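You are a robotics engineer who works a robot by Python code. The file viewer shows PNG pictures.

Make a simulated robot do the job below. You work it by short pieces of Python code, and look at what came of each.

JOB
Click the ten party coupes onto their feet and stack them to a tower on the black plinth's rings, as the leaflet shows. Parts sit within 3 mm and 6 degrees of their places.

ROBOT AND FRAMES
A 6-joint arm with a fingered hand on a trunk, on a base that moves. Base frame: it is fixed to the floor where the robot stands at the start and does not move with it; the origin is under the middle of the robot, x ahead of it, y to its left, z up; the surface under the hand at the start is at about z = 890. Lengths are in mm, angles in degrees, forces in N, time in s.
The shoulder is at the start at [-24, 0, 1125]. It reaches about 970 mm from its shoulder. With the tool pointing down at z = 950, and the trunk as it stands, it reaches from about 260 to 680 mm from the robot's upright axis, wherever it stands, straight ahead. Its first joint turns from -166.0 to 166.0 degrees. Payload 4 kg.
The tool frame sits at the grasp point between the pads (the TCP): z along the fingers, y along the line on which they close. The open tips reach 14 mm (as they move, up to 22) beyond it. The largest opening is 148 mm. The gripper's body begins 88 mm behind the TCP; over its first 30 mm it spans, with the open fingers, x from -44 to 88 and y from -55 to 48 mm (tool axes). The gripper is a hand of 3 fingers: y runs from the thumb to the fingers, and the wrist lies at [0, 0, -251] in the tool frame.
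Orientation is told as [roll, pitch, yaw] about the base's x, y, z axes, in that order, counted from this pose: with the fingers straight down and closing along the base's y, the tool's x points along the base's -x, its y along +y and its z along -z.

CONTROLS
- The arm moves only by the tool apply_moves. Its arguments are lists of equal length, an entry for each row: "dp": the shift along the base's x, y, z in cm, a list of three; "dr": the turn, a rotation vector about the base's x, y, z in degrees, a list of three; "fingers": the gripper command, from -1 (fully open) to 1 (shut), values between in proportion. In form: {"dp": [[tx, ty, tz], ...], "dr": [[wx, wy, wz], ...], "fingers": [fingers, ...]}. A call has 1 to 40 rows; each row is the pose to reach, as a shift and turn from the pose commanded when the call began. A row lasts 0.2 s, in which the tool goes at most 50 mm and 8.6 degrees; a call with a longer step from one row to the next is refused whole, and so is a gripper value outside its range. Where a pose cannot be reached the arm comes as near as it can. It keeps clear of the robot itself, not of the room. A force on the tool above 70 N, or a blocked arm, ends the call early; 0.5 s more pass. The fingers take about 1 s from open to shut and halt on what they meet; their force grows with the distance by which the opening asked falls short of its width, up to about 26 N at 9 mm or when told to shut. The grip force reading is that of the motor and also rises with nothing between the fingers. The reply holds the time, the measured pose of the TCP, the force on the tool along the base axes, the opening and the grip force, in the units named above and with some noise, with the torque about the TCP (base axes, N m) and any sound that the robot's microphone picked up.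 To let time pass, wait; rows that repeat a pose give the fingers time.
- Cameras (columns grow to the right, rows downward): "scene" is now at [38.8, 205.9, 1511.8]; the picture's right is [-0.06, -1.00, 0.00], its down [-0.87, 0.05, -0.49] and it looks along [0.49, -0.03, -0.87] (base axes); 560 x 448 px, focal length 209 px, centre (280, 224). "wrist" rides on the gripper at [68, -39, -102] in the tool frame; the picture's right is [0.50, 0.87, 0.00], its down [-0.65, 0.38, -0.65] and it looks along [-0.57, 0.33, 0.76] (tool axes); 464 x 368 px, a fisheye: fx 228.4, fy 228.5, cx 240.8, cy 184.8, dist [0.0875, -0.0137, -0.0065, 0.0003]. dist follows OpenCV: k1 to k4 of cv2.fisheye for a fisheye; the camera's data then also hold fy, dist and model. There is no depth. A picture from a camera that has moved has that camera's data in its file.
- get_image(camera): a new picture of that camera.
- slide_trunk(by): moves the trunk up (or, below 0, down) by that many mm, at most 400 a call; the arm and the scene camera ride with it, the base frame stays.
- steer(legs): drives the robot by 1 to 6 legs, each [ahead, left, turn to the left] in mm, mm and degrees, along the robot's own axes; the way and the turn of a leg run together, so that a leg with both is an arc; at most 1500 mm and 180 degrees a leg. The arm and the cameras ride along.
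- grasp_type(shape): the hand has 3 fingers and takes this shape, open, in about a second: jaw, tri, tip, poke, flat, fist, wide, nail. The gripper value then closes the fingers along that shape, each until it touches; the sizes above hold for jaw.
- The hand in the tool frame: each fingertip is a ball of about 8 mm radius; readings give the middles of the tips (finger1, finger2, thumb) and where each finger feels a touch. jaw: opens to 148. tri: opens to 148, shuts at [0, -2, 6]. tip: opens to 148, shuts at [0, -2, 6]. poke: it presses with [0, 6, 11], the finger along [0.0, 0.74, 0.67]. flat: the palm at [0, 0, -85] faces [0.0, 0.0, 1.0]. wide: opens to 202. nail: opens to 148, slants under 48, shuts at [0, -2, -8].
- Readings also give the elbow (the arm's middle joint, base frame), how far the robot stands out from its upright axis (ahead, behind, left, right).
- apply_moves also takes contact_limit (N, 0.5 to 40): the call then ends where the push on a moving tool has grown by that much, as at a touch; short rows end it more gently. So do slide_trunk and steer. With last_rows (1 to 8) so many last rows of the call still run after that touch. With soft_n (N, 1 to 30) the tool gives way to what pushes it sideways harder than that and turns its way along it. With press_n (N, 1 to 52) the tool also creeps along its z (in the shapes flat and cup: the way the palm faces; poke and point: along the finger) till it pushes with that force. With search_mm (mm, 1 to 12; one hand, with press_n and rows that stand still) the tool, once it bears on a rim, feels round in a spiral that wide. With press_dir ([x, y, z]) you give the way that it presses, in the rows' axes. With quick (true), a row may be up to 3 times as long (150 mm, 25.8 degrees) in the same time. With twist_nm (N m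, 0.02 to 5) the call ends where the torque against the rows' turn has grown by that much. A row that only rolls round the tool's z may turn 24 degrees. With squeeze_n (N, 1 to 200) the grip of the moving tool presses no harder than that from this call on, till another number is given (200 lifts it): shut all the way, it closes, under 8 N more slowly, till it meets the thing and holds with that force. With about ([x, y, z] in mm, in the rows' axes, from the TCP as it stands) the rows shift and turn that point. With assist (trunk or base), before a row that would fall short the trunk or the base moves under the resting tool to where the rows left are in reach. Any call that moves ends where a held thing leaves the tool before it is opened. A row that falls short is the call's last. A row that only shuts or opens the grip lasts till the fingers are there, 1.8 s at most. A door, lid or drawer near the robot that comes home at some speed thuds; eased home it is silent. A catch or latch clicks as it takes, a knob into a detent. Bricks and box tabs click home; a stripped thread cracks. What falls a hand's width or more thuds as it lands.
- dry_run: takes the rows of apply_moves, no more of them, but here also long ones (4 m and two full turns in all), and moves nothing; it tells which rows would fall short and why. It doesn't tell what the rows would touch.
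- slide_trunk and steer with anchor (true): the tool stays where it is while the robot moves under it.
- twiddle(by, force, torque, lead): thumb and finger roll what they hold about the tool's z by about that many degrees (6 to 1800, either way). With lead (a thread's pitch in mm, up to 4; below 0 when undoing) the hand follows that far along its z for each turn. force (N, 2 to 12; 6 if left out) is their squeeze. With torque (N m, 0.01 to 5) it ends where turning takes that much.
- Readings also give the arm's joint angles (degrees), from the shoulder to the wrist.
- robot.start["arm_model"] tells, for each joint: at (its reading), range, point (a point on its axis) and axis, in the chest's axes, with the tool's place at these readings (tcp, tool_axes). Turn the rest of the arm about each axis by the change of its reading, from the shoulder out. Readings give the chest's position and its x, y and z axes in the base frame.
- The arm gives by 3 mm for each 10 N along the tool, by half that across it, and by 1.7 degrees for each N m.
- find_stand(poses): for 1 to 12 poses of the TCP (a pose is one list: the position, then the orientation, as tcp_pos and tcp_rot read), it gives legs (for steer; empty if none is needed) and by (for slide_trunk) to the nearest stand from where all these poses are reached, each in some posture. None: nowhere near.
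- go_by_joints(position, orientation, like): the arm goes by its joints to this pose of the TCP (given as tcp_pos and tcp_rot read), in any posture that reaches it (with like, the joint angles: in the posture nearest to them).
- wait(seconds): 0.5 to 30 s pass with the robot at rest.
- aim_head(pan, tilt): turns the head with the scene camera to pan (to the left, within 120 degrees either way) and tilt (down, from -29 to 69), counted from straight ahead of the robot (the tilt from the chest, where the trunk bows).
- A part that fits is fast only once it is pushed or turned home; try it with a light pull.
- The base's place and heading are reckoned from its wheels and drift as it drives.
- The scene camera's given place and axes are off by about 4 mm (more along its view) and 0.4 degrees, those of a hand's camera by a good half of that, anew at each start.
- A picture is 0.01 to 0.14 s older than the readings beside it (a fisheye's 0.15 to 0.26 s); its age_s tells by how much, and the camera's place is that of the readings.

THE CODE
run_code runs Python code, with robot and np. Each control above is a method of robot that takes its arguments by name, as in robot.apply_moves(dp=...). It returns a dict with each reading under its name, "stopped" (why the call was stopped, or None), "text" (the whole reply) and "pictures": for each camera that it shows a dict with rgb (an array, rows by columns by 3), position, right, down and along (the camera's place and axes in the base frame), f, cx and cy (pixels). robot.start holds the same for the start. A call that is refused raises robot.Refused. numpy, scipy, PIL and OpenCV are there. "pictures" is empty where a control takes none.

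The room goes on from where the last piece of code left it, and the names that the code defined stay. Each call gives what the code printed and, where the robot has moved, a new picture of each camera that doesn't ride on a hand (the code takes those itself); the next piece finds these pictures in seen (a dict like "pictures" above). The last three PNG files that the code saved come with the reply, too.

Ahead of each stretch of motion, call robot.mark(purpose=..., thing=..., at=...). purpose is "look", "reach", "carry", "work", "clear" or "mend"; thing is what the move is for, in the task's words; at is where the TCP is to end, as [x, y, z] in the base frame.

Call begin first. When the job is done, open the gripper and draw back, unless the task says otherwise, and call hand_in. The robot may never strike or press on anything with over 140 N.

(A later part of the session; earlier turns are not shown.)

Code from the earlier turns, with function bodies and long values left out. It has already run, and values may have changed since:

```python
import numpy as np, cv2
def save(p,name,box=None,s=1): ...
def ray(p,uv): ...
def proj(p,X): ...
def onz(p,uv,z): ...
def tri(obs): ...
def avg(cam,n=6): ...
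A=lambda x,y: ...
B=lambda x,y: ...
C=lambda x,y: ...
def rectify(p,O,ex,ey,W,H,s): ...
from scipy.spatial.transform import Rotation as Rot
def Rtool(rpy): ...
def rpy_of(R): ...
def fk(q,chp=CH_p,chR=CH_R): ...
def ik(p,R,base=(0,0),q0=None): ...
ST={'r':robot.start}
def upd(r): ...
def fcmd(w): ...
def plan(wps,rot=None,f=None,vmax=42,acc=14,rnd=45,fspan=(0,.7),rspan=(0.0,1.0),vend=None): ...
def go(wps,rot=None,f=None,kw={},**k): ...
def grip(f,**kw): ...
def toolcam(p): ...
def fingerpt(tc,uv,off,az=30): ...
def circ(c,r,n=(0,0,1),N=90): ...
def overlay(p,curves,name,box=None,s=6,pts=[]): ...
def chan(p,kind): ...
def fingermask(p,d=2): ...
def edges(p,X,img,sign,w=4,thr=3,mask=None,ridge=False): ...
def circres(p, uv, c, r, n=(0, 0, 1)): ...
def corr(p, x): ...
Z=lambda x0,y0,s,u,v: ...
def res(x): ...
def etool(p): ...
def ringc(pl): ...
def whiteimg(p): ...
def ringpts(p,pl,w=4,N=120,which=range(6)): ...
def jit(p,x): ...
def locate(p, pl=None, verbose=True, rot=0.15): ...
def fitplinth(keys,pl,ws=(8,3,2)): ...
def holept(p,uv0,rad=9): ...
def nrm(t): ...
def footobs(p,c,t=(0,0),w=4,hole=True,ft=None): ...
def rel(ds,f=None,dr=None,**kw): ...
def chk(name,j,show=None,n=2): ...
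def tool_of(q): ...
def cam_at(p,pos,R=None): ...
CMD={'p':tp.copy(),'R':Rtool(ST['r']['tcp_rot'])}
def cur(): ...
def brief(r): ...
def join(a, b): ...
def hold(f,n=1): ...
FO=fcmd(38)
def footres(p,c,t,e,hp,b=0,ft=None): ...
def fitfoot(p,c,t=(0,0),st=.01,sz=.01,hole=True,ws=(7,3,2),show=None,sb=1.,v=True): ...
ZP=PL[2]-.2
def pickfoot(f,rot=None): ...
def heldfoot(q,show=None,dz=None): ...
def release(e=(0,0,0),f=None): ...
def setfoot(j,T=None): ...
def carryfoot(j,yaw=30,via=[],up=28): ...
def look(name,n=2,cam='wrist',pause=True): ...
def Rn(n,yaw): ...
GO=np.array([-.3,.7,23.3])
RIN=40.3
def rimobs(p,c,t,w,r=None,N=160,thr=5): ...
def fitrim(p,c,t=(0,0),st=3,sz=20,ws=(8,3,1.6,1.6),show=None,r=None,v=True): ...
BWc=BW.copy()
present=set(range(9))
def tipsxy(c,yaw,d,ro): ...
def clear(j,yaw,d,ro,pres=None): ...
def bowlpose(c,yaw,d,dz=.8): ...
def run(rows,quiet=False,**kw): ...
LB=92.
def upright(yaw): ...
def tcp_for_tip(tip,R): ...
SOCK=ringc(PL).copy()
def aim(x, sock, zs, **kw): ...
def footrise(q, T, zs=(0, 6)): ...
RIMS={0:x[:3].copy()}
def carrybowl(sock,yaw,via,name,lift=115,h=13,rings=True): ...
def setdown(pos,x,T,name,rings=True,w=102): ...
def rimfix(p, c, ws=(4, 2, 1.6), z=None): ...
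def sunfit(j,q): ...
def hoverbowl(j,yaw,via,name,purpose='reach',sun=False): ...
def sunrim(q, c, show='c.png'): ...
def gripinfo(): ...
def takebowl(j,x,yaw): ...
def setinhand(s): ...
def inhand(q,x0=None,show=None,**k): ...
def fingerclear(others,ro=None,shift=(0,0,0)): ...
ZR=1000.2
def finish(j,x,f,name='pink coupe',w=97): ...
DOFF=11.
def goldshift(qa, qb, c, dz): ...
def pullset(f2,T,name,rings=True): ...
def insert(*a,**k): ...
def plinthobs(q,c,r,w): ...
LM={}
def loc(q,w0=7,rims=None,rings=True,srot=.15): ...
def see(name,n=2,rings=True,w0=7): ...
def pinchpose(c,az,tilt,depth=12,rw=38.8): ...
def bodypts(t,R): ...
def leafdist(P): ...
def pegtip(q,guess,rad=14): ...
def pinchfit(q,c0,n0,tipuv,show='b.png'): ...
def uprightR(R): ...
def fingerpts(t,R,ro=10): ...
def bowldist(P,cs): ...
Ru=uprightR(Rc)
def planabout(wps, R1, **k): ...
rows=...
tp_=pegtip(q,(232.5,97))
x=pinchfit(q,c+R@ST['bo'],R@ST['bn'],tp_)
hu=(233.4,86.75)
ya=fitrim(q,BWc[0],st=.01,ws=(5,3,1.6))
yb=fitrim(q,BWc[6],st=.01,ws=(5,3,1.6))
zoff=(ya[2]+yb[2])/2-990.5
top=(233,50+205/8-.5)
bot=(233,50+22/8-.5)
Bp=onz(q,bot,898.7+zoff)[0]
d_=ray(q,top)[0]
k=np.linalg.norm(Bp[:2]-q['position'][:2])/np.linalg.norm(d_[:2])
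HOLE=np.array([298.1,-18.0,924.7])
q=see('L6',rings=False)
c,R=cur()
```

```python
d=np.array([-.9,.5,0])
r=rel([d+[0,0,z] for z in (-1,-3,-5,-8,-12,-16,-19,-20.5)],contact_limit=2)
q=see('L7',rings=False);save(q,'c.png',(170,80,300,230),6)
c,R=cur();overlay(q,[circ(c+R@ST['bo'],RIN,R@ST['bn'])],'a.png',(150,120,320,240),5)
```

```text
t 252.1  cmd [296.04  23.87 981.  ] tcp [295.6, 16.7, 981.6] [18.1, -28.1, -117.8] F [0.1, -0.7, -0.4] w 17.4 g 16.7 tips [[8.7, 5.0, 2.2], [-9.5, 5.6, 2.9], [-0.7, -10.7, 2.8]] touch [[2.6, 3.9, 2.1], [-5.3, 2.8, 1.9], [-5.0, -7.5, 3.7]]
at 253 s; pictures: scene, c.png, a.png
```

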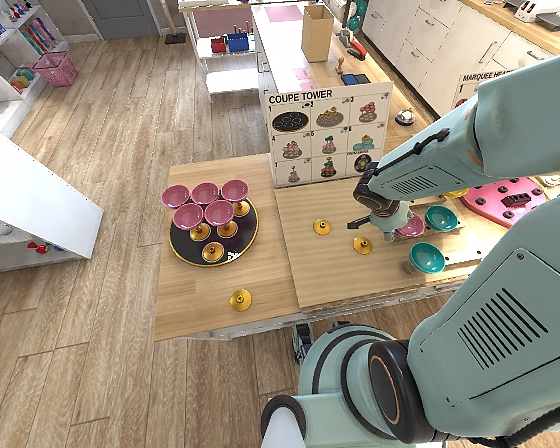

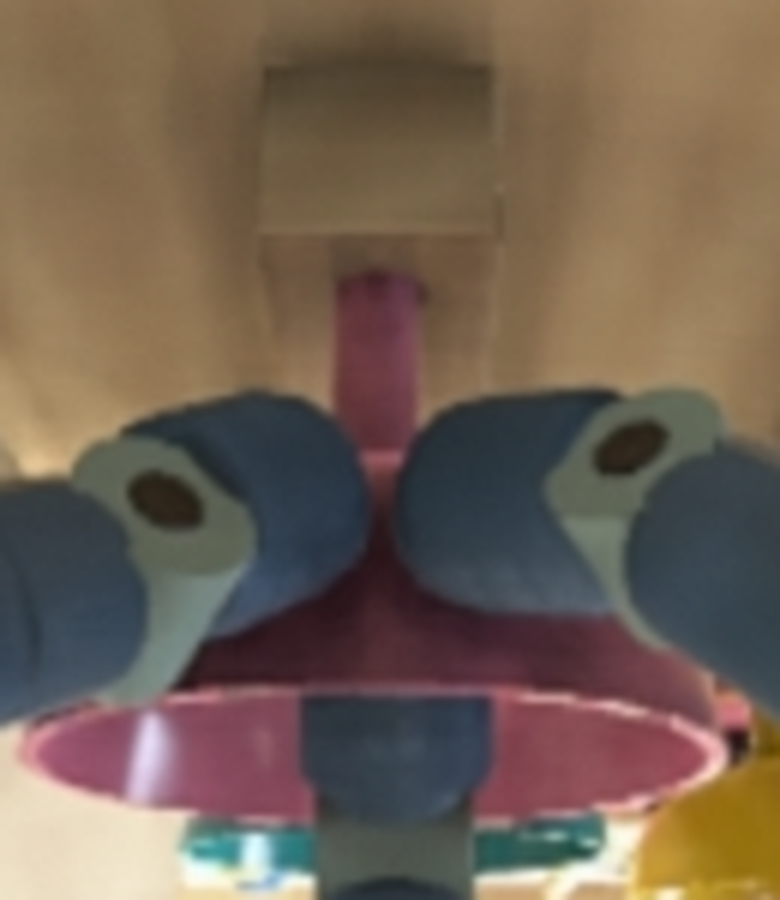

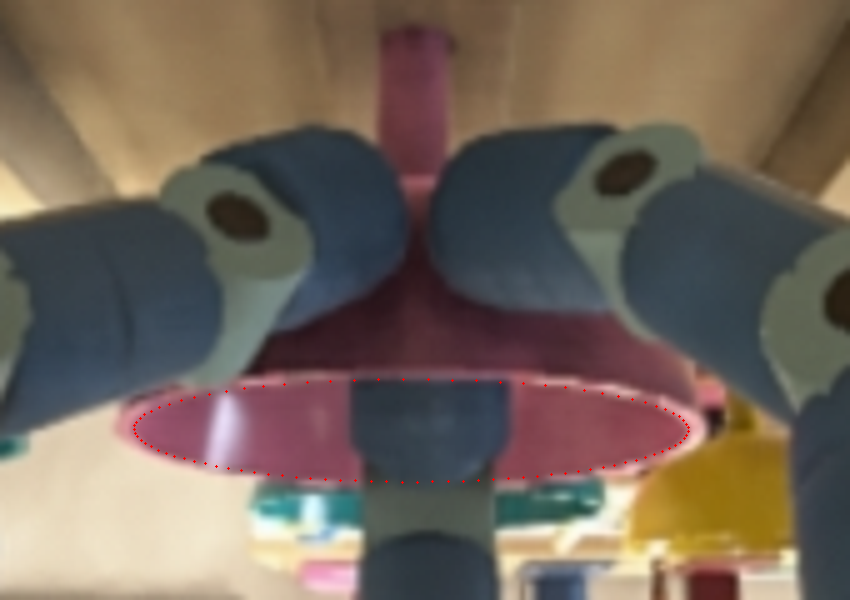

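```python
print([(y,round(float(clear(3,y,11,62)))) for y in range(-180,-115,4)])
present.add(3)
robot.mark(purpose='clear',thing='lone pink coupe bowl',at=(CMD['p']-40*CMD['R'][:,2]).tolist())
run(hold(fcmd(38)))
c,R=cur();back=c-28*R[:,2]+[0,-6,4]
yw=max(range(-150,-124,2),key=lambda y:clear(3,y,11,62));print(yw,clear(3,yw,11,62))
t=bowlpose(BWc[3],yw,DOFF)
rows=plan([back,back+[0,-5,35],t+[0,0,52],t+[0,0,27]],[0,0,yw],fcmd(107),rnd=18,vmax=20,acc=8,rspan=(.25,.8),fspan=(.35,.8))
D=[]
for d,r_,f_ in zip(rows['dp'],rows['dr'],rows['fingers']):
    D.append(bowldist(fingerpts(c+10*np.array(d),Rot.from_rotvec(np.radians(r_)).as_matrix()@R,37*(1-f_)+8),[BWc[k] for k in present if k!=3]))
print(np.round(D))
robot.mark(purpose='reach',thing='pink coupe bowl',at=t.tolist())
run(rows)
q=see('b3h',rings=False);xb=fitrim(q,BWc[3],show='b.png',sz=2);save(q,'a.png',None,2.5)
```

```text
[(-180, 7), (-176, 10), (-172, 11), (-168, 9), (-164, 7), (-160, 5), (-156, 5), (-152, 5), (-148, 5), (-144, 6), (-140, 8), (-136, 10), (-132, 12), (-128, 15), (-124, 12), (-120, 10), (-116, 8)]
t 253.9  cmd [296.04  23.87 981.  ] tcp [295.6, 16.7, 981.8] [18.1, -28.1, -117.8] F [-0.06, 0.04, -0.19] w 37.0 g 0.1 tips [[22.5, 13.1, 5.6], [-22.6, 12.5, 6.2], [0.4, -25.6, 5.9]] touch None
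-128 15.148543178850836
[44. 45. 47. 51. 51. 48. 43. 36. 26. 20. 18.]
t 256.4  cmd [ 289.73  -12.93 1018.5 ] tcp [289.9, -20.5, 1019.4] [-0.2, -0.1, -127.9] F [0.5, 0.2, 0.4] w 104.5 g 0.1 tips [[52.3, 30.9, 5.2], [-52.8, 31.1, 6.1], [-0.3, -61.5, 5.7]] touch None
rim [298.07 -17.28 989.94   0.11  -0.56] n 160 mad 0.10
at 257 s; pictures: scene, b.png, a.png
```

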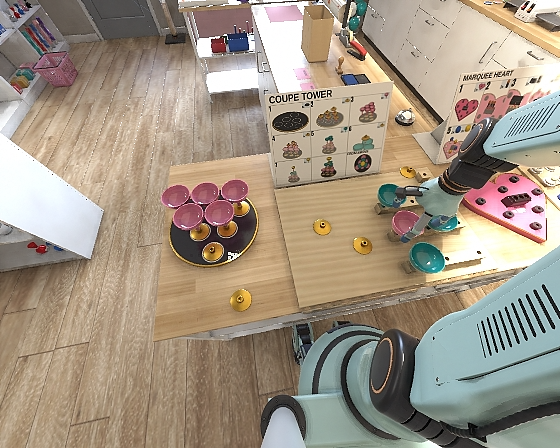

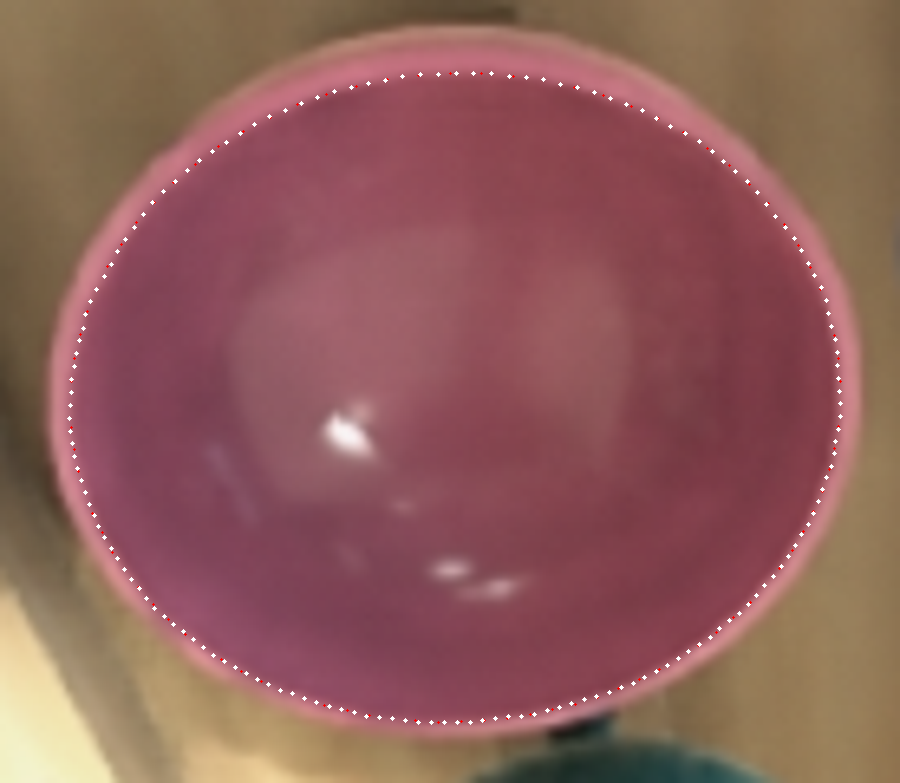

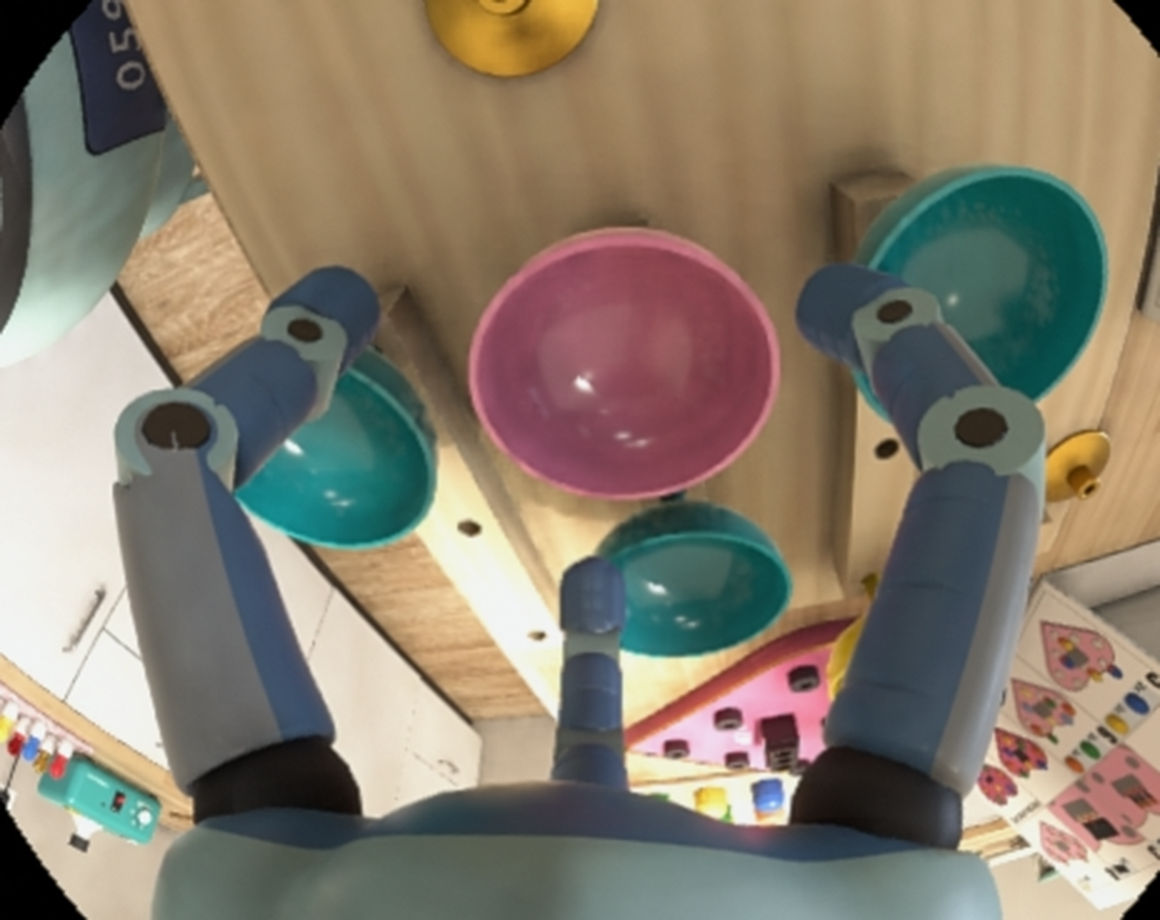

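```python
s=takebowl(3,xb,yw);setinhand(s)
q,x=carrybowl(SOCK[5],-87,[(270,200,1062),(250,500,1062)],'pink coupe bowl',lift=68)
f=fitfoot(q,np.r_[SOCK[5,:2],ZP],hole=False,show='c.png');print(SOCK[5]);gripinfo()
print(fingerclear([RIMS[3],RIMS[4]]),fingerclear([RIMS[3],RIMS[4]],56))
```

```text
t 258.1  cmd [289.4  -10.5  990.74] tcp [289.9, -18.6, 991.3] [-0.1, -0.1, -127.8] F [-0.5, -0.1, -0.4] w 104.6 g 0.1 tips [[52.3, 30.9, 5.2], [-52.8, 31.1, 6.1], [-0.3, -61.5, 5.7]] touch None
t 260.9  cmd [289.4  -10.5  990.74] tcp [289.8, -18.6, 991.3] [-0.1, -0.1, -127.9] F [0.35, -0.09, 0.17] w 76.8 g 11.2 tips [[43.8, 23.3, 5.8], [-44.5, 23.0, 6.1], [0.3, -41.3, 4.3]] touch [[38.5, 21.9, 6.5], [-40.5, 21.7, 6.7], [-0.9, -36.0, 4.7]]
tips circle [-0.29  6.04 47.35] ok True
t 265.8  cmd [ 280.71  561.82 1023.02] tcp [279.4, 554.2, 1022.8] [-3.1, -0.2, -87.0] F [0.1, 0.4, 0.4] w 76.5 g 11.1 tips [[44.3, 24.1, 6.2], [-44.6, 23.9, 6.2], [0.0, -41.2, 5.0]] touch [[38.1, 23.0, 5.8], [-40.0, 21.5, 6.4], [-0.8, -34.6, 5.4]]
  located [ 2.31 -2.35 -1.18 -0.11  0.08 -0.18] {1: 52, 4: 61, 6: 72} edge 98 {} mad 0.07
rim [ 289.05  559.15 1021.53   -0.68    0.26] n 116 mad 0.10
   bowl in tool [-0.33  6.42  0.06] tilt in tool [ 0.11 -3.75] tip [290.15 558.74 929.54]
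foot [286.72 561.7  896.7   -0.    -0.     0.34] n 60 mad 0.11 hole 
[286.75 561.84 917.7 ]
tips circle [-0.11  6.55 47.75] ok True
[14.7, 15.6] [10.7, 11.8]
at 266 s; pictures: scene, b.png, a.png, c.png
```

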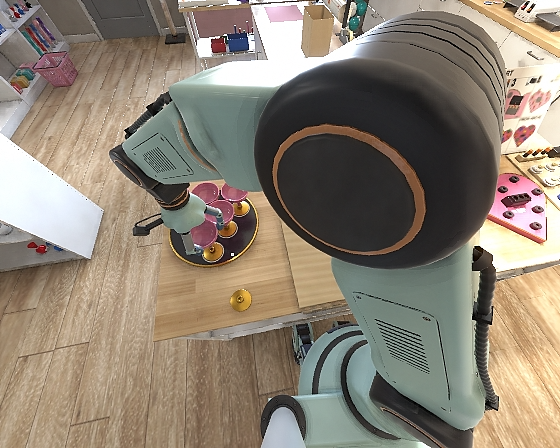

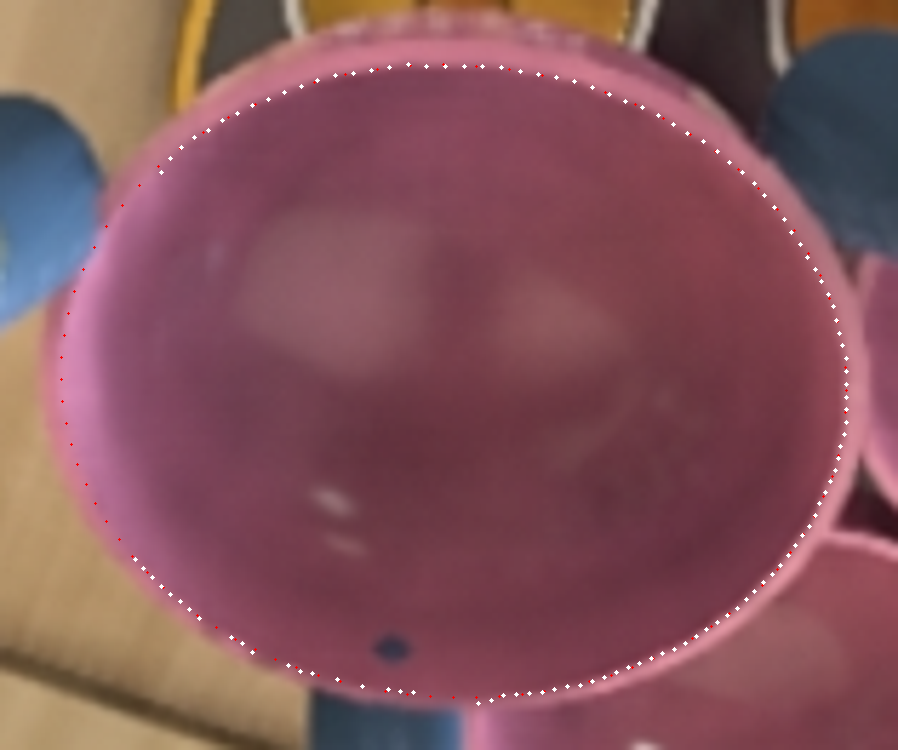

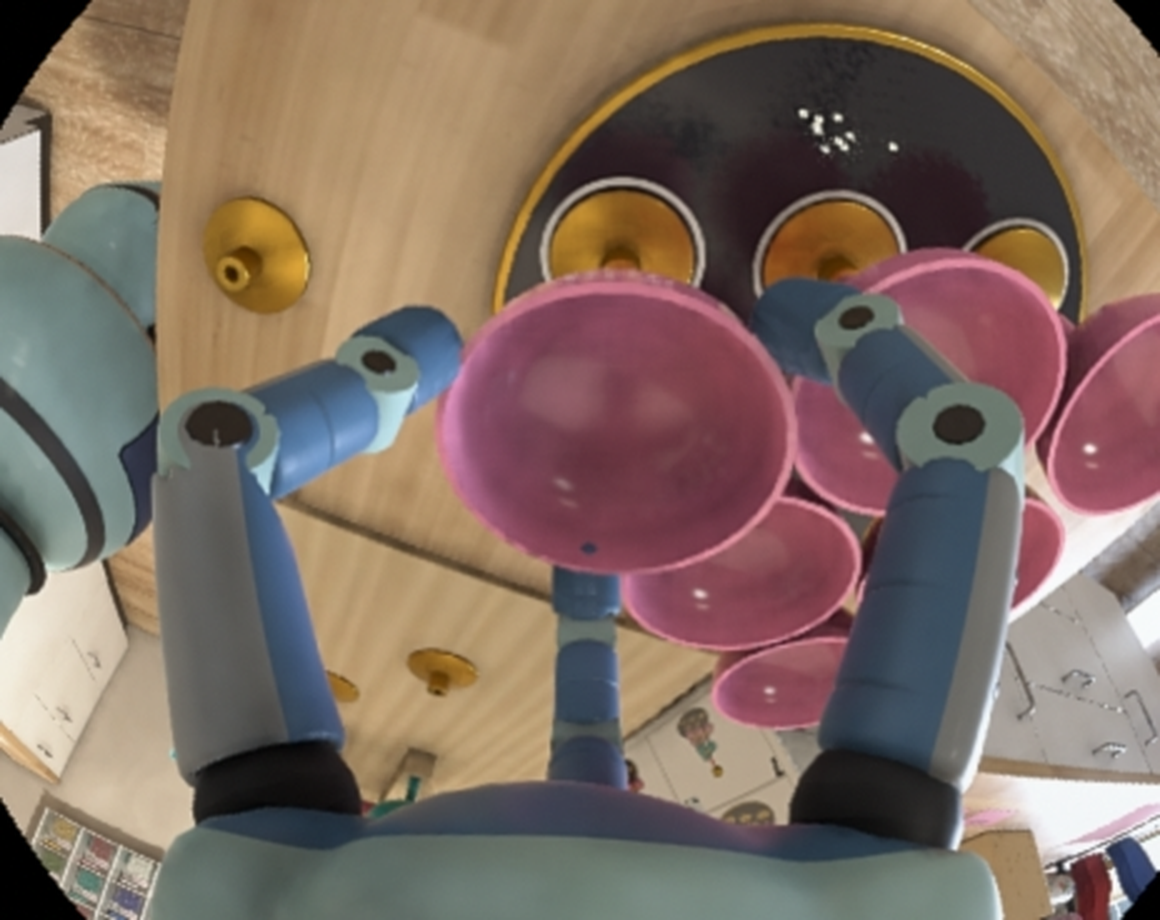

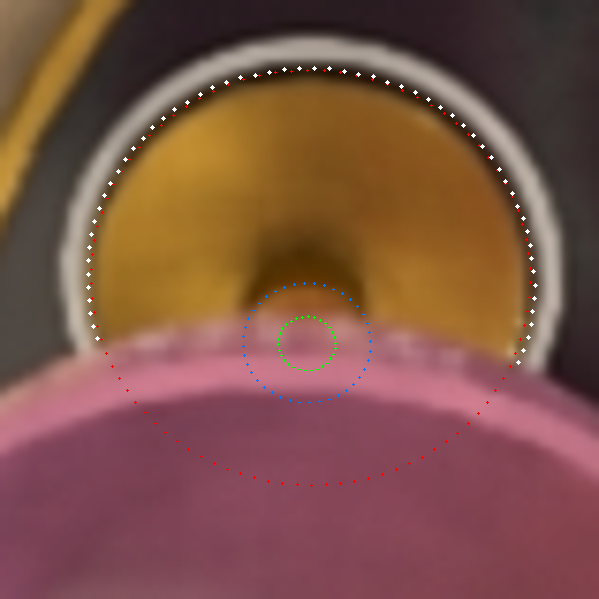

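```python
q=finish(5,x,f,w=94)
```

```text
t 268.9 STOP stopped in row 9: the force on the tool changed by as much as was aske cmd [ 280.31  561.69 1001.73] tcp [278.5, 558.4, 1002.7] [-3.9, -0.1, -87.2] F [-0.3, -0.4, 0.2] w 75.8 g 10.9 tips [[43.8, 24.5, 5.2], [-45.6, 25.3, 5.5], [0.0, -41.2, 5.0]] touch [[38.8, 24.9, 5.6], [-40.2, 23.1, 6.0], [-1.2, -34.4, 4.9]]
   !! heard: snap
  located [ 0.56  0.74 -0.97 -0.12  0.06 -0.21] {1: 57, 3: 6, 4: 54, 6: 60} edge 95 {} mad 0.08
rim [ 287.52  562.11 1000.34    0.08    0.08] n 122 mad 0.10
   bowl in tool [-0.34  7.02  0.08] tilt in tool [ 0.19 -3.66] tip [287.38 561.98 908.34]
foot [287.48 561.6  896.7    0.     0.     0.37] n 48 mad 0.08 hole 
snap True depth 9.4
t 270.1  cmd [ 280.51  562.09 1005.88] tcp [278.6, 556.6, 1007.5] [-3.9, -0.1, -87.2] F [0.8, -0.3, -0.7] w 75.4 g 11.2 tips [[43.8, 24.5, 5.2], [-45.6, 25.3, 5.5], [0.2, -39.6, 5.2]] touch [[38.8, 23.3, 5.8], [-39.9, 22.8, 5.9], [-1.3, -34.2, 4.2]]
  located [ 0.5   0.08 -0.34 -0.13  0.01 -0.16] {1: 57, 4: 54, 6: 62} edge 96 {} mad 0.08
rim [ 287.97  561.81 1004.82   -0.22    0.27] n 121 mad 0.10
   bowl in tool [-0.41  7.21  0.39] tilt in tool [ 0.39 -3.96] tip [288.33 561.39 912.82]
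edge moved -0.04 px; left behind would be 1.28
came along True
shift [-1.41  0.53  0.  ]
t 271.6  cmd [ 279.38  562.37 1000.38] tcp [277.1, 557.3, 1003.1] [-3.9, -0.2, -87.2] F [0.8, 0.5, 0.0] w 76.4 g 6.1 tips [[43.8, 24.5, 5.2], [-45.0, 26.0, 5.3], [-0.1, -41.0, 5.6]] touch [[39.4, 24.1, 6.5], [-40.0, 23.9, 5.7], [-1.0, -34.4, 4.5]]
t 272.8  cmd [ 279.38  562.37 1000.38] tcp [277.0, 557.4, 1003.0] [-3.9, -0.2, -87.2] F [0.25, 0.08, 0.15] w 97.2 g 0.1 tips [[47.5, 28.4, 5.8], [-48.6, 28.2, 6.2], [-0.4, -55.0, 6.1]] touch None
  located [ 0.11  1.33  0.35 -0.29 -0.09 -0.18] {1: 59, 3: 8, 4: 86, 6: 60} edge 96 {} mad 0.07
rim [ 287.27  562.66 1000.28    0.2    -0.  ] n 122 mad 0.09
   bowl in tool [-0.8   7.85  0.36] tilt in tool [ 0.1  -3.55] tip [286.96 562.66 908.28]
foot [287.04 561.93 896.7    0.     0.     0.48] n 49 mad 0.08 hole 
OFF rim [0.52 0.82] foot [0.29 0.08]
coupe 1 [0.73 0.65] [-0.05 57.    0.1 ]
coupe 4 [-0.43  0.33] [ -0.03 111.     0.1 ]
coupe 2 [-0.33  0.93] [-0.66 60.    0.07]
coupe 5 [0.57 0.35] [ -0.25 123.     0.2 ]
coupe 3 [ 0.93 -2.68] [-0.85 81.    0.11]
coupe 6 [0.52 0.78] [  0.01 123.     0.1 ]
at 273 s; pictures: scene, a.png, b.png, c.png
```

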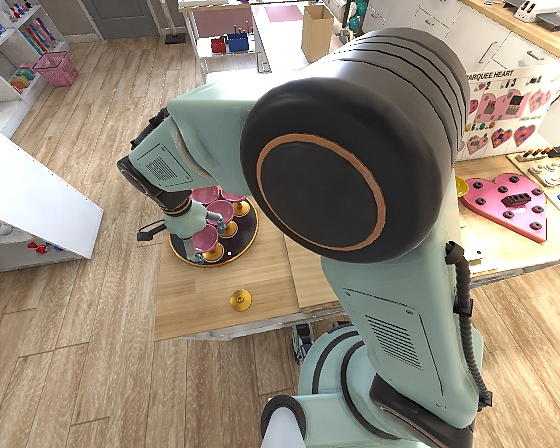

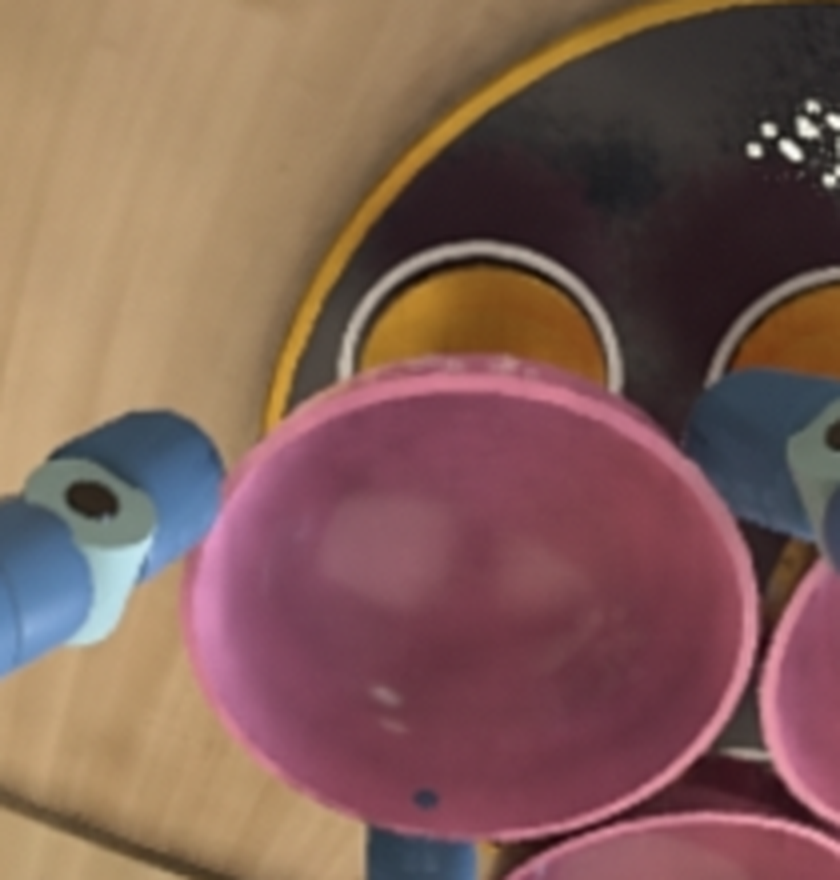

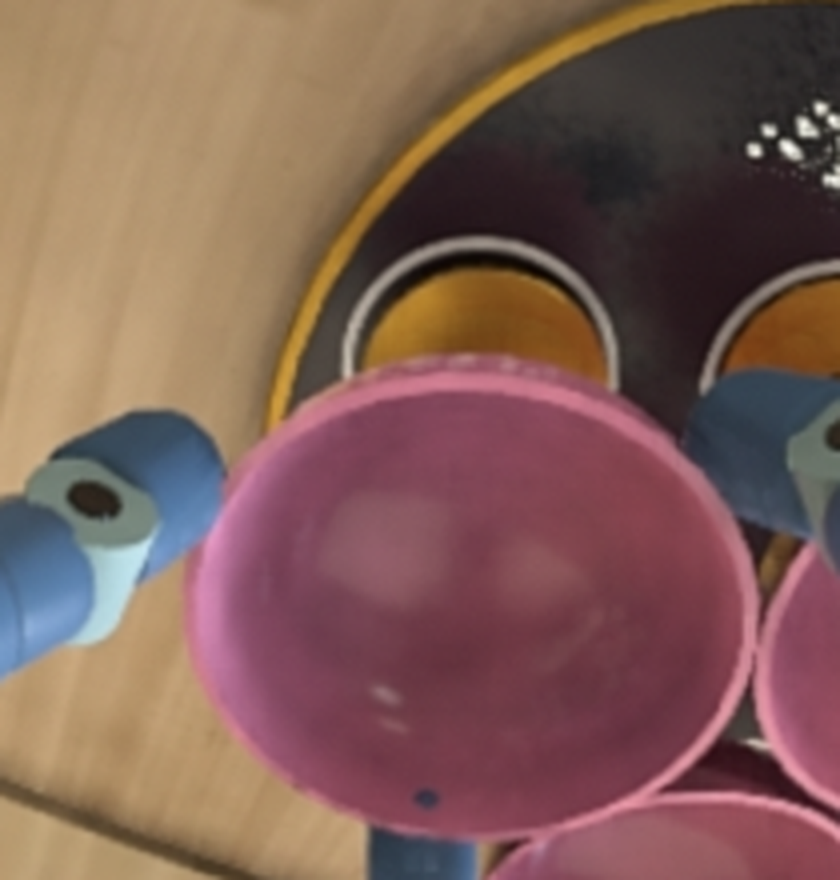

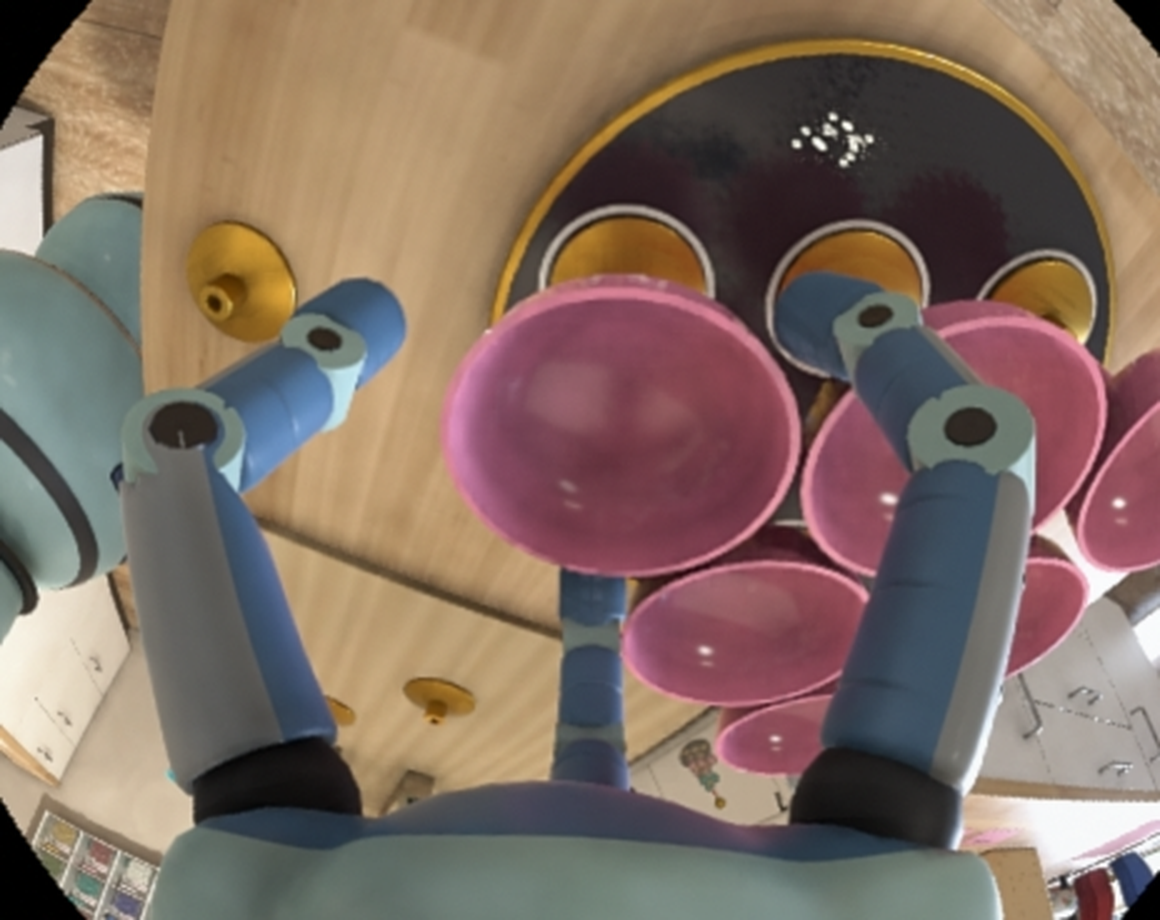

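```python
OFF={0:(.4,.4),1:(-.3,.3),2:(.2,-.3),3:(-.4,.25),4:(.4,.2),5:(.4,.4)}
RIM1={k:np.r_[SOCK[k,:2]+OFF[k],ZR] for k in range(6)}
CEN=np.array([np.r_[SOCK[list(t),:2].mean(0),ZR] for t in [(0,1,3),(1,2,4),(3,4,5)]]);print(CEN)
f6=np.array([137.3,472.9,888.7]);robot.mark(purpose='reach',thing='foot',at=(f6+[0,0,23]).tolist())
c,_=cur();go([c+[0,0,42],(165,490,1035),(137,473,990),(137,473,952)],[0,0,-40],FO,rnd=30,rspan=(.2,.9),fspan=(.25,.6),kw=dict(squeeze_n=12))
q=see('F6h',rings=False);save(q,'a.png',None,2.5)
x=fitfoot(q,f6,sz=.7,sb=.1,show='b.png')
```

```text
[[ 412.06  612.8  1000.2 ]
 [ 416.73  524.37 1000.2 ]
 [ 337.81  564.54 1000.2 ]]
Traceback (most recent call last):
  File "code77", line 6, in <module>
    c,_=cur();go([c+[0,0,42],(165,490,1035),(137,473,990),(137,473,952)],[0,0,-40],FO,rnd=30,rspan=(.2,.9),fspan=(.25,.6),kw=dict(squeeze_n=12))
              ~~^^^^^^^^^^^^^^^^^^^^^^^^^^^^^^^^^^^^^^^^^^^^^^^^^^^^^^^^^^^^^^^^^^^^^^^^^^^^^^^^^^^^^^^^^^^^^^^^^^^^^^^^^^^^^^^^^^^^^^^^^^^^^^^^
  File "code6", line 41, in go
    def go(wps,rot=None,f=None,kw={},**k): return run(plan(wps,rot,f,**k),**kw)
                                                  ~~~^^^^^^^^^^^^^^^^^^^^^^^^^^
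  File "code36", line 7, in run
    if not t.startswith('every row'): raise Exception(t)
                                      ^^^^^^^^^^^^^^^^^^
Exception: would fall short: row 6, 7, 8, 9, 10, 11, 12 (row 6: the arm would meet the robot's body; short by 12.0 mm and 3.0 degrees; the last pose is in reach with the trunk moved by -100.0 mm; with assist the robot looks for a place from which the rows are in reach)
fingertips at the last pose, as now bent (base frame): [[116.0, 520.0, 947.0], [190.0, 458.0, 947.0], [100.0, 426.0, 947.0]]
at 273 s; pictures: scene
```

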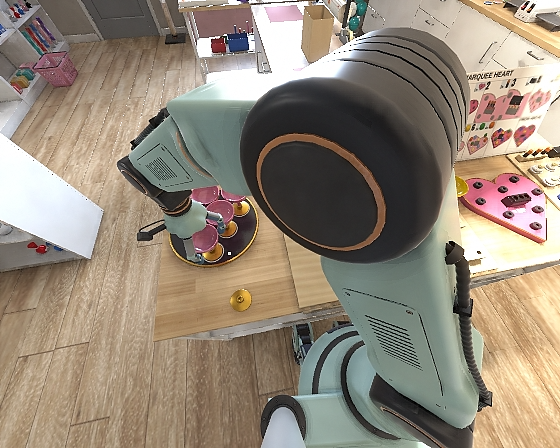

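```python
def reachtxt(poses):
    c,Rc=cur();dp=[];dr=[]
    for p_,R in poses:
        dp.append(list((np.array(p_)-c)/10));dr.append(list(np.degrees(Rot.from_matrix(R@Rc.T).as_rotvec())))
    return robot.dry_run(dp=dp,dr=dr,fingers=[FO]*len(dp))['text'].split('\n')[0][:150]
c,Rc=cur()
for tilt,az in [(0,0),(4,-20),(8,-20),(12,-20),(8,20),(8,-60),(16,-20)]:
    n=np.array([np.sin(np.radians(tilt))*np.cos(np.radians(az)),np.sin(np.radians(tilt))*np.sin(np.radians(az)),np.cos(np.radians(tilt))])
    R=Rn(n,-50);g=f6+[0,0,18]+5.5*n
    print(tilt,az,reachtxt([((250,500,1040),R),((230,470,950),R),(g+40*n,R),(g,R)]))
```

```text
0 0 would fall short: row 3 (row 3: the arm would meet the robot's body; short by 13.0 mm and 0.0 degrees; another posture of the arm reaches the last pos
4 -20 every row is in reach
8 -20 every row is in reach
12 -20 every row is in reach
8 20 every row is in reach
8 -60 would fall short: row 3 (row 3: the arm would meet the robot's body; short by 8.0 mm and 0.0 degrees; another posture of the arm reaches the last pose
16 -20 every row is in reach
at 273 s; pictures: scene
```

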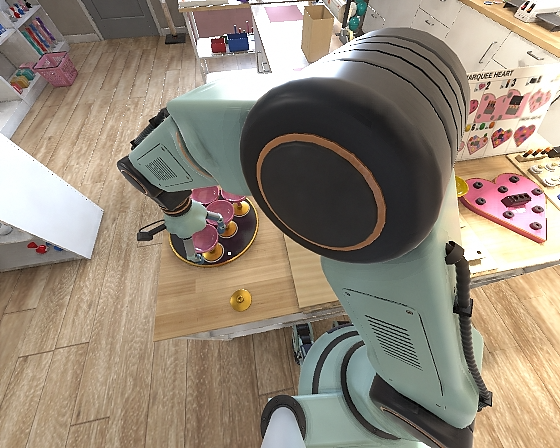

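```python
n6=nrm((5.2,-1));R6_=Rn(n6,-50);g=f6+[0,0,17.8]+5.5*n6
robot.mark(purpose='reach',thing='foot',at=g.tolist())
rows=plan([c+[0,0,42],(215,485,1035),(175,470,985),g+38*n6],R6_,FO,rnd=25,rspan=(.15,.6),fspan=(.2,.55),vmax=36,acc=11)
print([round(bowldist(fingerpts(c+10*np.array(d),Rot.from_rotvec(np.radians(r_)).as_matrix()@Rc,37*(1-f_)+8),list(RIM1.values()))) for d,r_,f_ in zip(rows['dp'],rows['dr'],rows['fingers'])])
run(rows,squeeze_n=12)
q=see('F6h',rings=False);save(q,'a.png',None,2.5)
x=fitfoot(q,f6,sz=.7,sb=.1,show='b.png')
```

```text
[-2, 4, 20, 25, 24, 25, 41, 56, 66, 76, 81, 86, 90, 91]
t 276.3  cmd [141.24 472.14 949.81] tcp [138.8, 466.7, 950.9] [-3.2, 4.0, -50.4] F [0.2, 0.4, -1.2] w 38.1 g 0.1 tips [[23.6, 12.4, 5.4], [-23.1, 13.2, 5.8], [0.5, -26.9, 5.9]] touch None
foot [137.49 471.21 889.53   0.     0.     0.06] n 61 mad 0.16 hole [-0.17 -0.16]
at 277 s; pictures: scene, a.png, b.png
```

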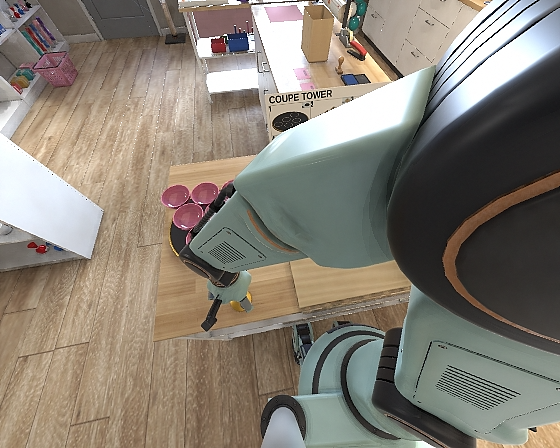

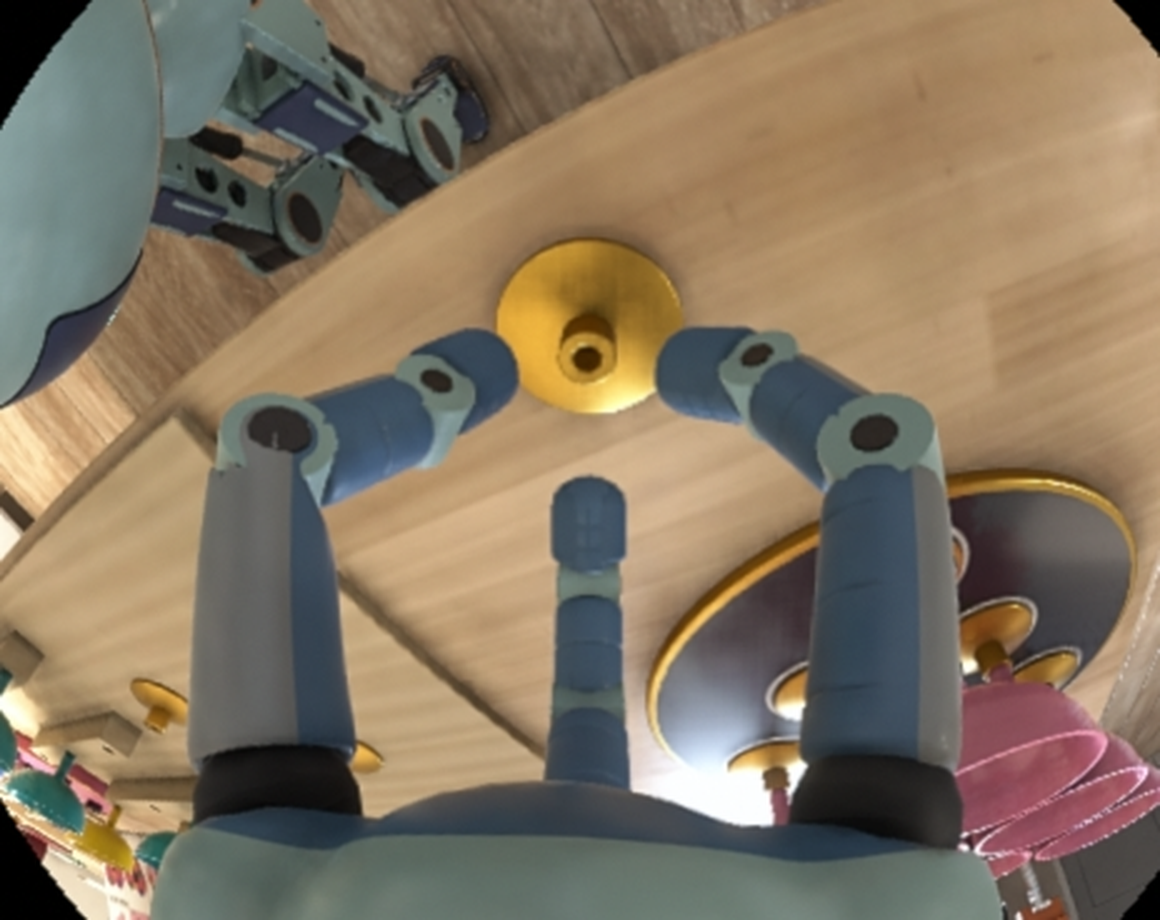

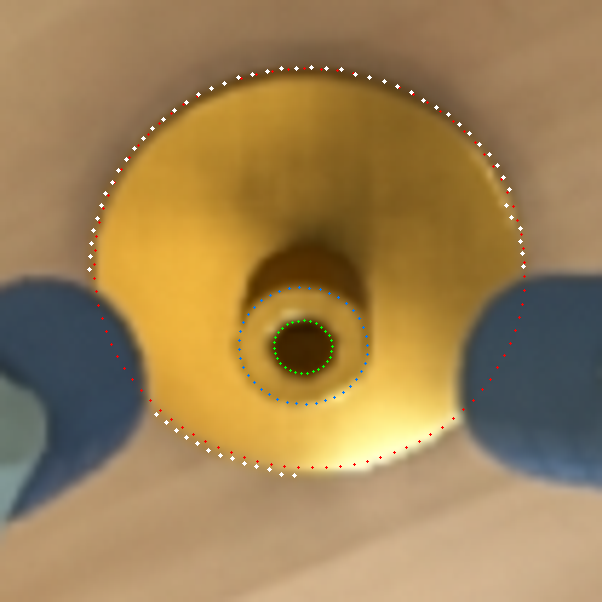

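```python
LM.update(RIM1)
def pickfoot2(f):
    c,R=cur();n=-R[:,2];t=f[:3]+[0,0,17.6]-R@np.array([GO[0],GO[1],5.7])
    rows=plan([t+n*22,t],R,FO,vmax=25,acc=12,rnd=15)
    l={k:[rows[k][-1]] for k in rows}
    rows=join(rows,dict(l,fingers=[FO]));rows=join(rows,dict(l,fingers=[1.]))
    r=run(rows,squeeze_n=12)
    assert r.get('touch') and all(a is not None for a in r['touch']) and r['gripper_force']>5,'grip'
    c,R=cur();ST['fo']=R.T@(f[:3]-c);ST['fn']=R.T@np.array([0,0,1.])
def footinhand(q,show='b.png',st=3):
    c,R=cur();n0=R@ST['fn'];x=fitfoot(q,c+R@ST['fo'],np.degrees(np.arctan(n0[:2]/n0[2])),st=st,sz=.4,show=show)
    ST['fo']=R.T@(x[:3]-c);ST['fn']=R.T@nrm(x[3:5]);print('   foot in tool',ST['fo'],np.degrees(ST['fn'][:2]));return x
def levelR(R):
    n=R@ST['fn'];a=np.cross(n,[0,0,1]);s=np.linalg.norm(a)
    return Rot.from_rotvec(a/(s+1e-12)*np.arctan2(s,n[2])).as_matrix()@R
def hoverfoot(T,yaw,via,h=13,R=None):
    R=levelR(Rtool([0,0,yaw])) if R is None else R;t=T-R@ST['fo'];robot.mark(purpose='carry',thing='foot',at=t.tolist())
    go(via+[t+[0,0,42],t+[0,0,h]],R,rnd=35,rspan=(.25,.9),vmax=38,acc=10)
    q=see('Uh');save(q,'a.png',None,2.5);x=footinhand(q);return q,x
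pickfoot2(x)
c,_=cur()
q,x=hoverfoot(CEN[0],-20,[c+[8,0,40],(210,480,1035),(290,520,1066)],R=Rn(nrm((2.5,-.5)),-20))
for k in range(6):
    y=rimfix(q,RIM1[k])
    if y is not None: print('coupe',k+1,y[0][:2]-SOCK[k,:2],np.round(y[1:],2))
```

```text
t 279.4  cmd [137.28 470.89 912.87] tcp [135.0, 464.4, 913.8] [-3.2, 4.0, -50.4] F [-0.2, -0.11, 0.17] w 13.0 g 12.4 tips [[12.5, 6.4, 4.7], [-12.7, 6.7, 5.5], [0.8, -10.9, 5.0]] touch [[7.9, 4.7, 4.3], [-8.5, 2.7, 4.7], [0.5, -6.1, 4.6]]
t 282.7  cmd [ 411.01  611.51 1036.48] tcp [408.3, 605.8, 1037.2] [-0.6, 2.6, -20.1] F [-0.2, 0.5, 0.0] w 11.9 g 8.7 tips [[12.5, 6.4, 4.7], [-11.5, 7.2, 4.7], [0.8, -10.9, 5.0]] touch [[7.0, 5.0, 5.0], [-6.9, 4.1, 4.8], [0.9, -6.3, 4.5]]
  located [-1.73 -0.08 -0.88  0.02 -0.2   0.03] {1: 7, 2: 16, 3: 11, 5: 20} edge 40 {0: 62, 1: 89, 2: 131, 3: 102, 4: 129, 5: 22} mad 0.20
foot [ 409.25  613.2  1012.58   -0.6    -1.72    0.2 ] n 48 mad 0.18 hole [-0.03  0.02]
   foot in tool [-0.08  1.62 23.3 ] [ 2.5  -2.21]
coupe 1 [0.33 0.41] [ 0.05 63.    0.1 ]
coupe 2 [-0.63  0.39] [-0.01 87.    0.1 ]
coupe 3 [-0.07 -1.03] [ -0.24 130.     0.1 ]
coupe 4 [-0.52  0.22] [  0.04 103.     0.1 ]
coupe 5 [0.64 0.4 ] [ -0.07 130.     0.1 ]
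at 283 s; pictures: scene, a.png, b.png
```

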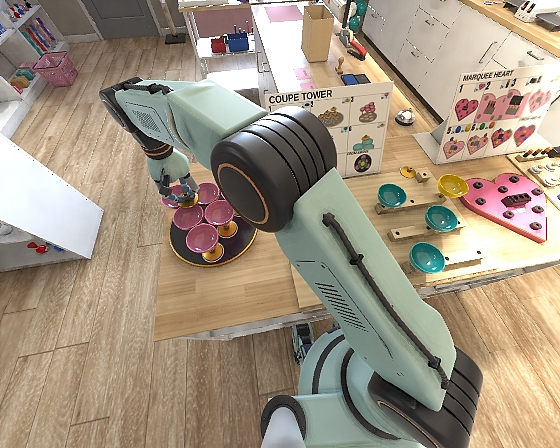

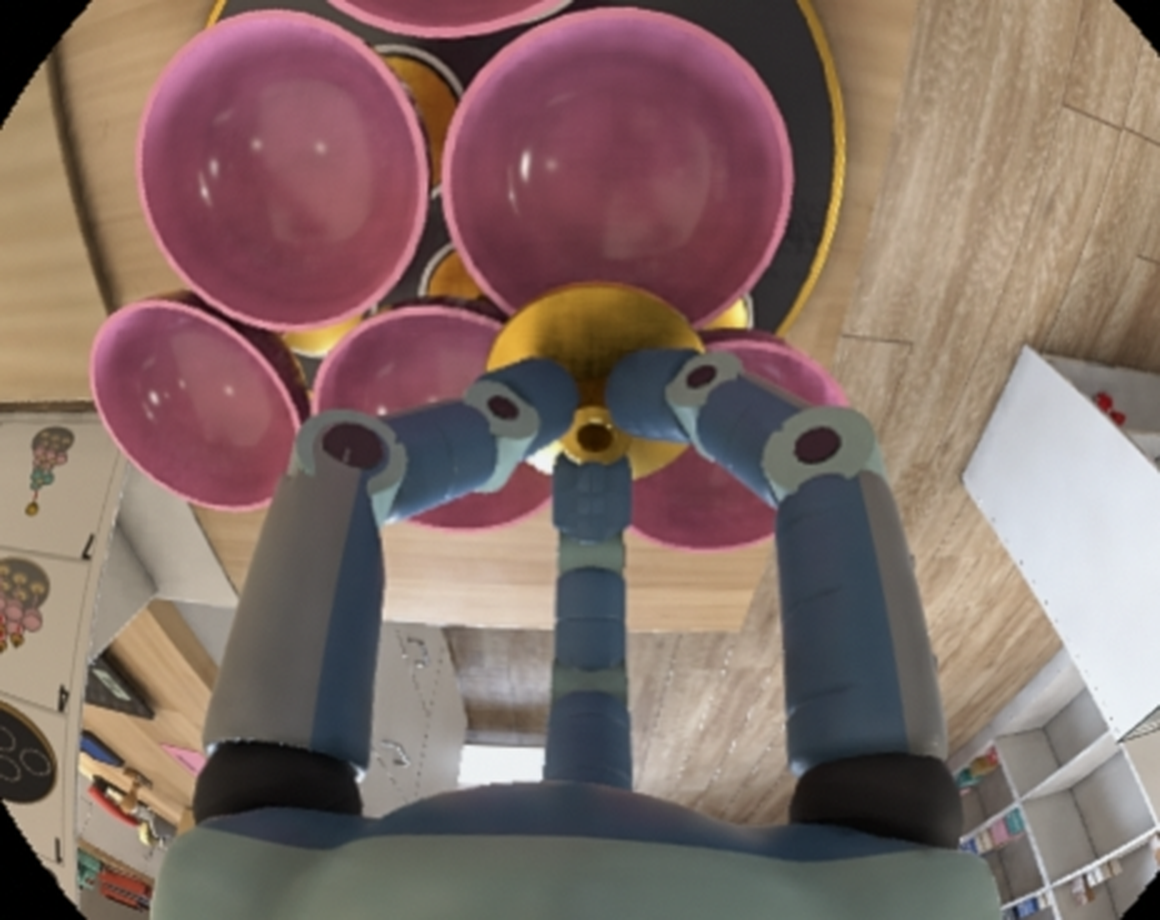

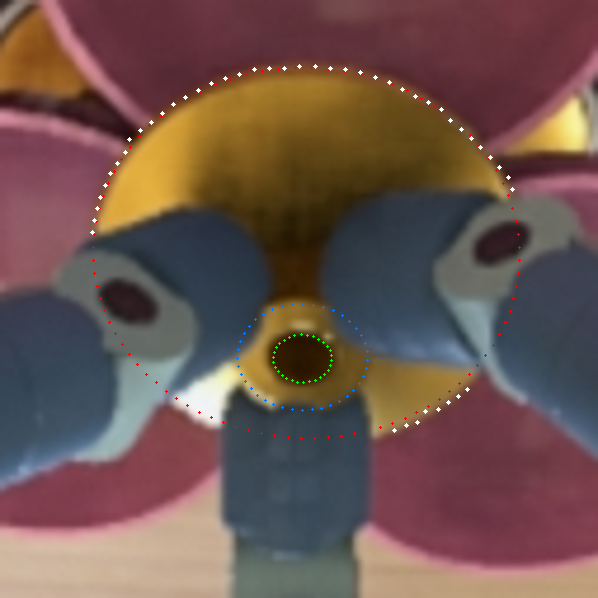

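```python
def setupper(T,zs=(7,3.5,1.5,.5,-.1)):
    c,R=cur();R2=levelR(R);rv=np.degrees(Rot.from_matrix(R2@R.T).as_rotvec())
    ds=[T+[0,0,z]-R2@ST['fo']-c for z in zs];rel(ds,dr=[rv]*len(ds),contact_limit=2)
    q=see('Ud');x=footinhand(q,'c.png',st=1.5);y=fitfoot(q,T);e=T-y[:3];print('left',e,'free fit',T-x[:3]);brief(ST['r']);return q,e
q,e=setupper(CEN[0])
```

```text
t 284.5  cmd [ 412.69  611.8  1023.42] tcp [410.7, 605.6, 1025.4] [-2.3, 2.4, -20.2] F [-0.7, -1.0, 0.7] w 11.8 g 8.3 tips [[12.5, 6.4, 4.7], [-12.1, 6.6, 5.3], [-0.6, -10.8, 5.1]] touch [[7.1, 4.7, 4.8], [-6.8, 3.7, 6.3], [0.4, -6.4, 5.1]]
  located [ 0.46  0.19  0.3  -0.04 -0.05 -0.06] {1: 15, 2: 15, 3: 12, 5: 24} edge 39 {0: 62, 1: 90, 2: 144, 3: 104, 4: 128} mad 0.20
foot [ 412.63  612.86 1000.48    0.62    0.1     0.3 ] n 49 mad 0.16 hole [ 0.01 -0.  ]
   foot in tool [-0.1   1.63 23.28] [ 1.95 -1.9 ]
foot [ 412.94  612.88 1000.2     0.      0.      0.38] n 49 mad 0.16 hole [-0.02 -0.17]
left [-0.88 -0.08 -0.  ] free fit [-0.58 -0.06 -0.28]
t 285.0  cmd [ 413.24  611.86 1023.79] tcp [410.8, 605.6, 1025.5] [-2.3, 2.4, -20.2] F [-0.11, 0.38, 0.46] w 11.8 g 8.7 tips [[12.5, 6.4, 4.7], [-12.1, 6.6, 5.3], [-0.6, -10.8, 5.1]] touch [[5.6, 5.3, 4.5], [-7.3, 4.3, 6.7], [1.3, -5.7, 5.0]]
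at 285 s; pictures: scene, c.png
```

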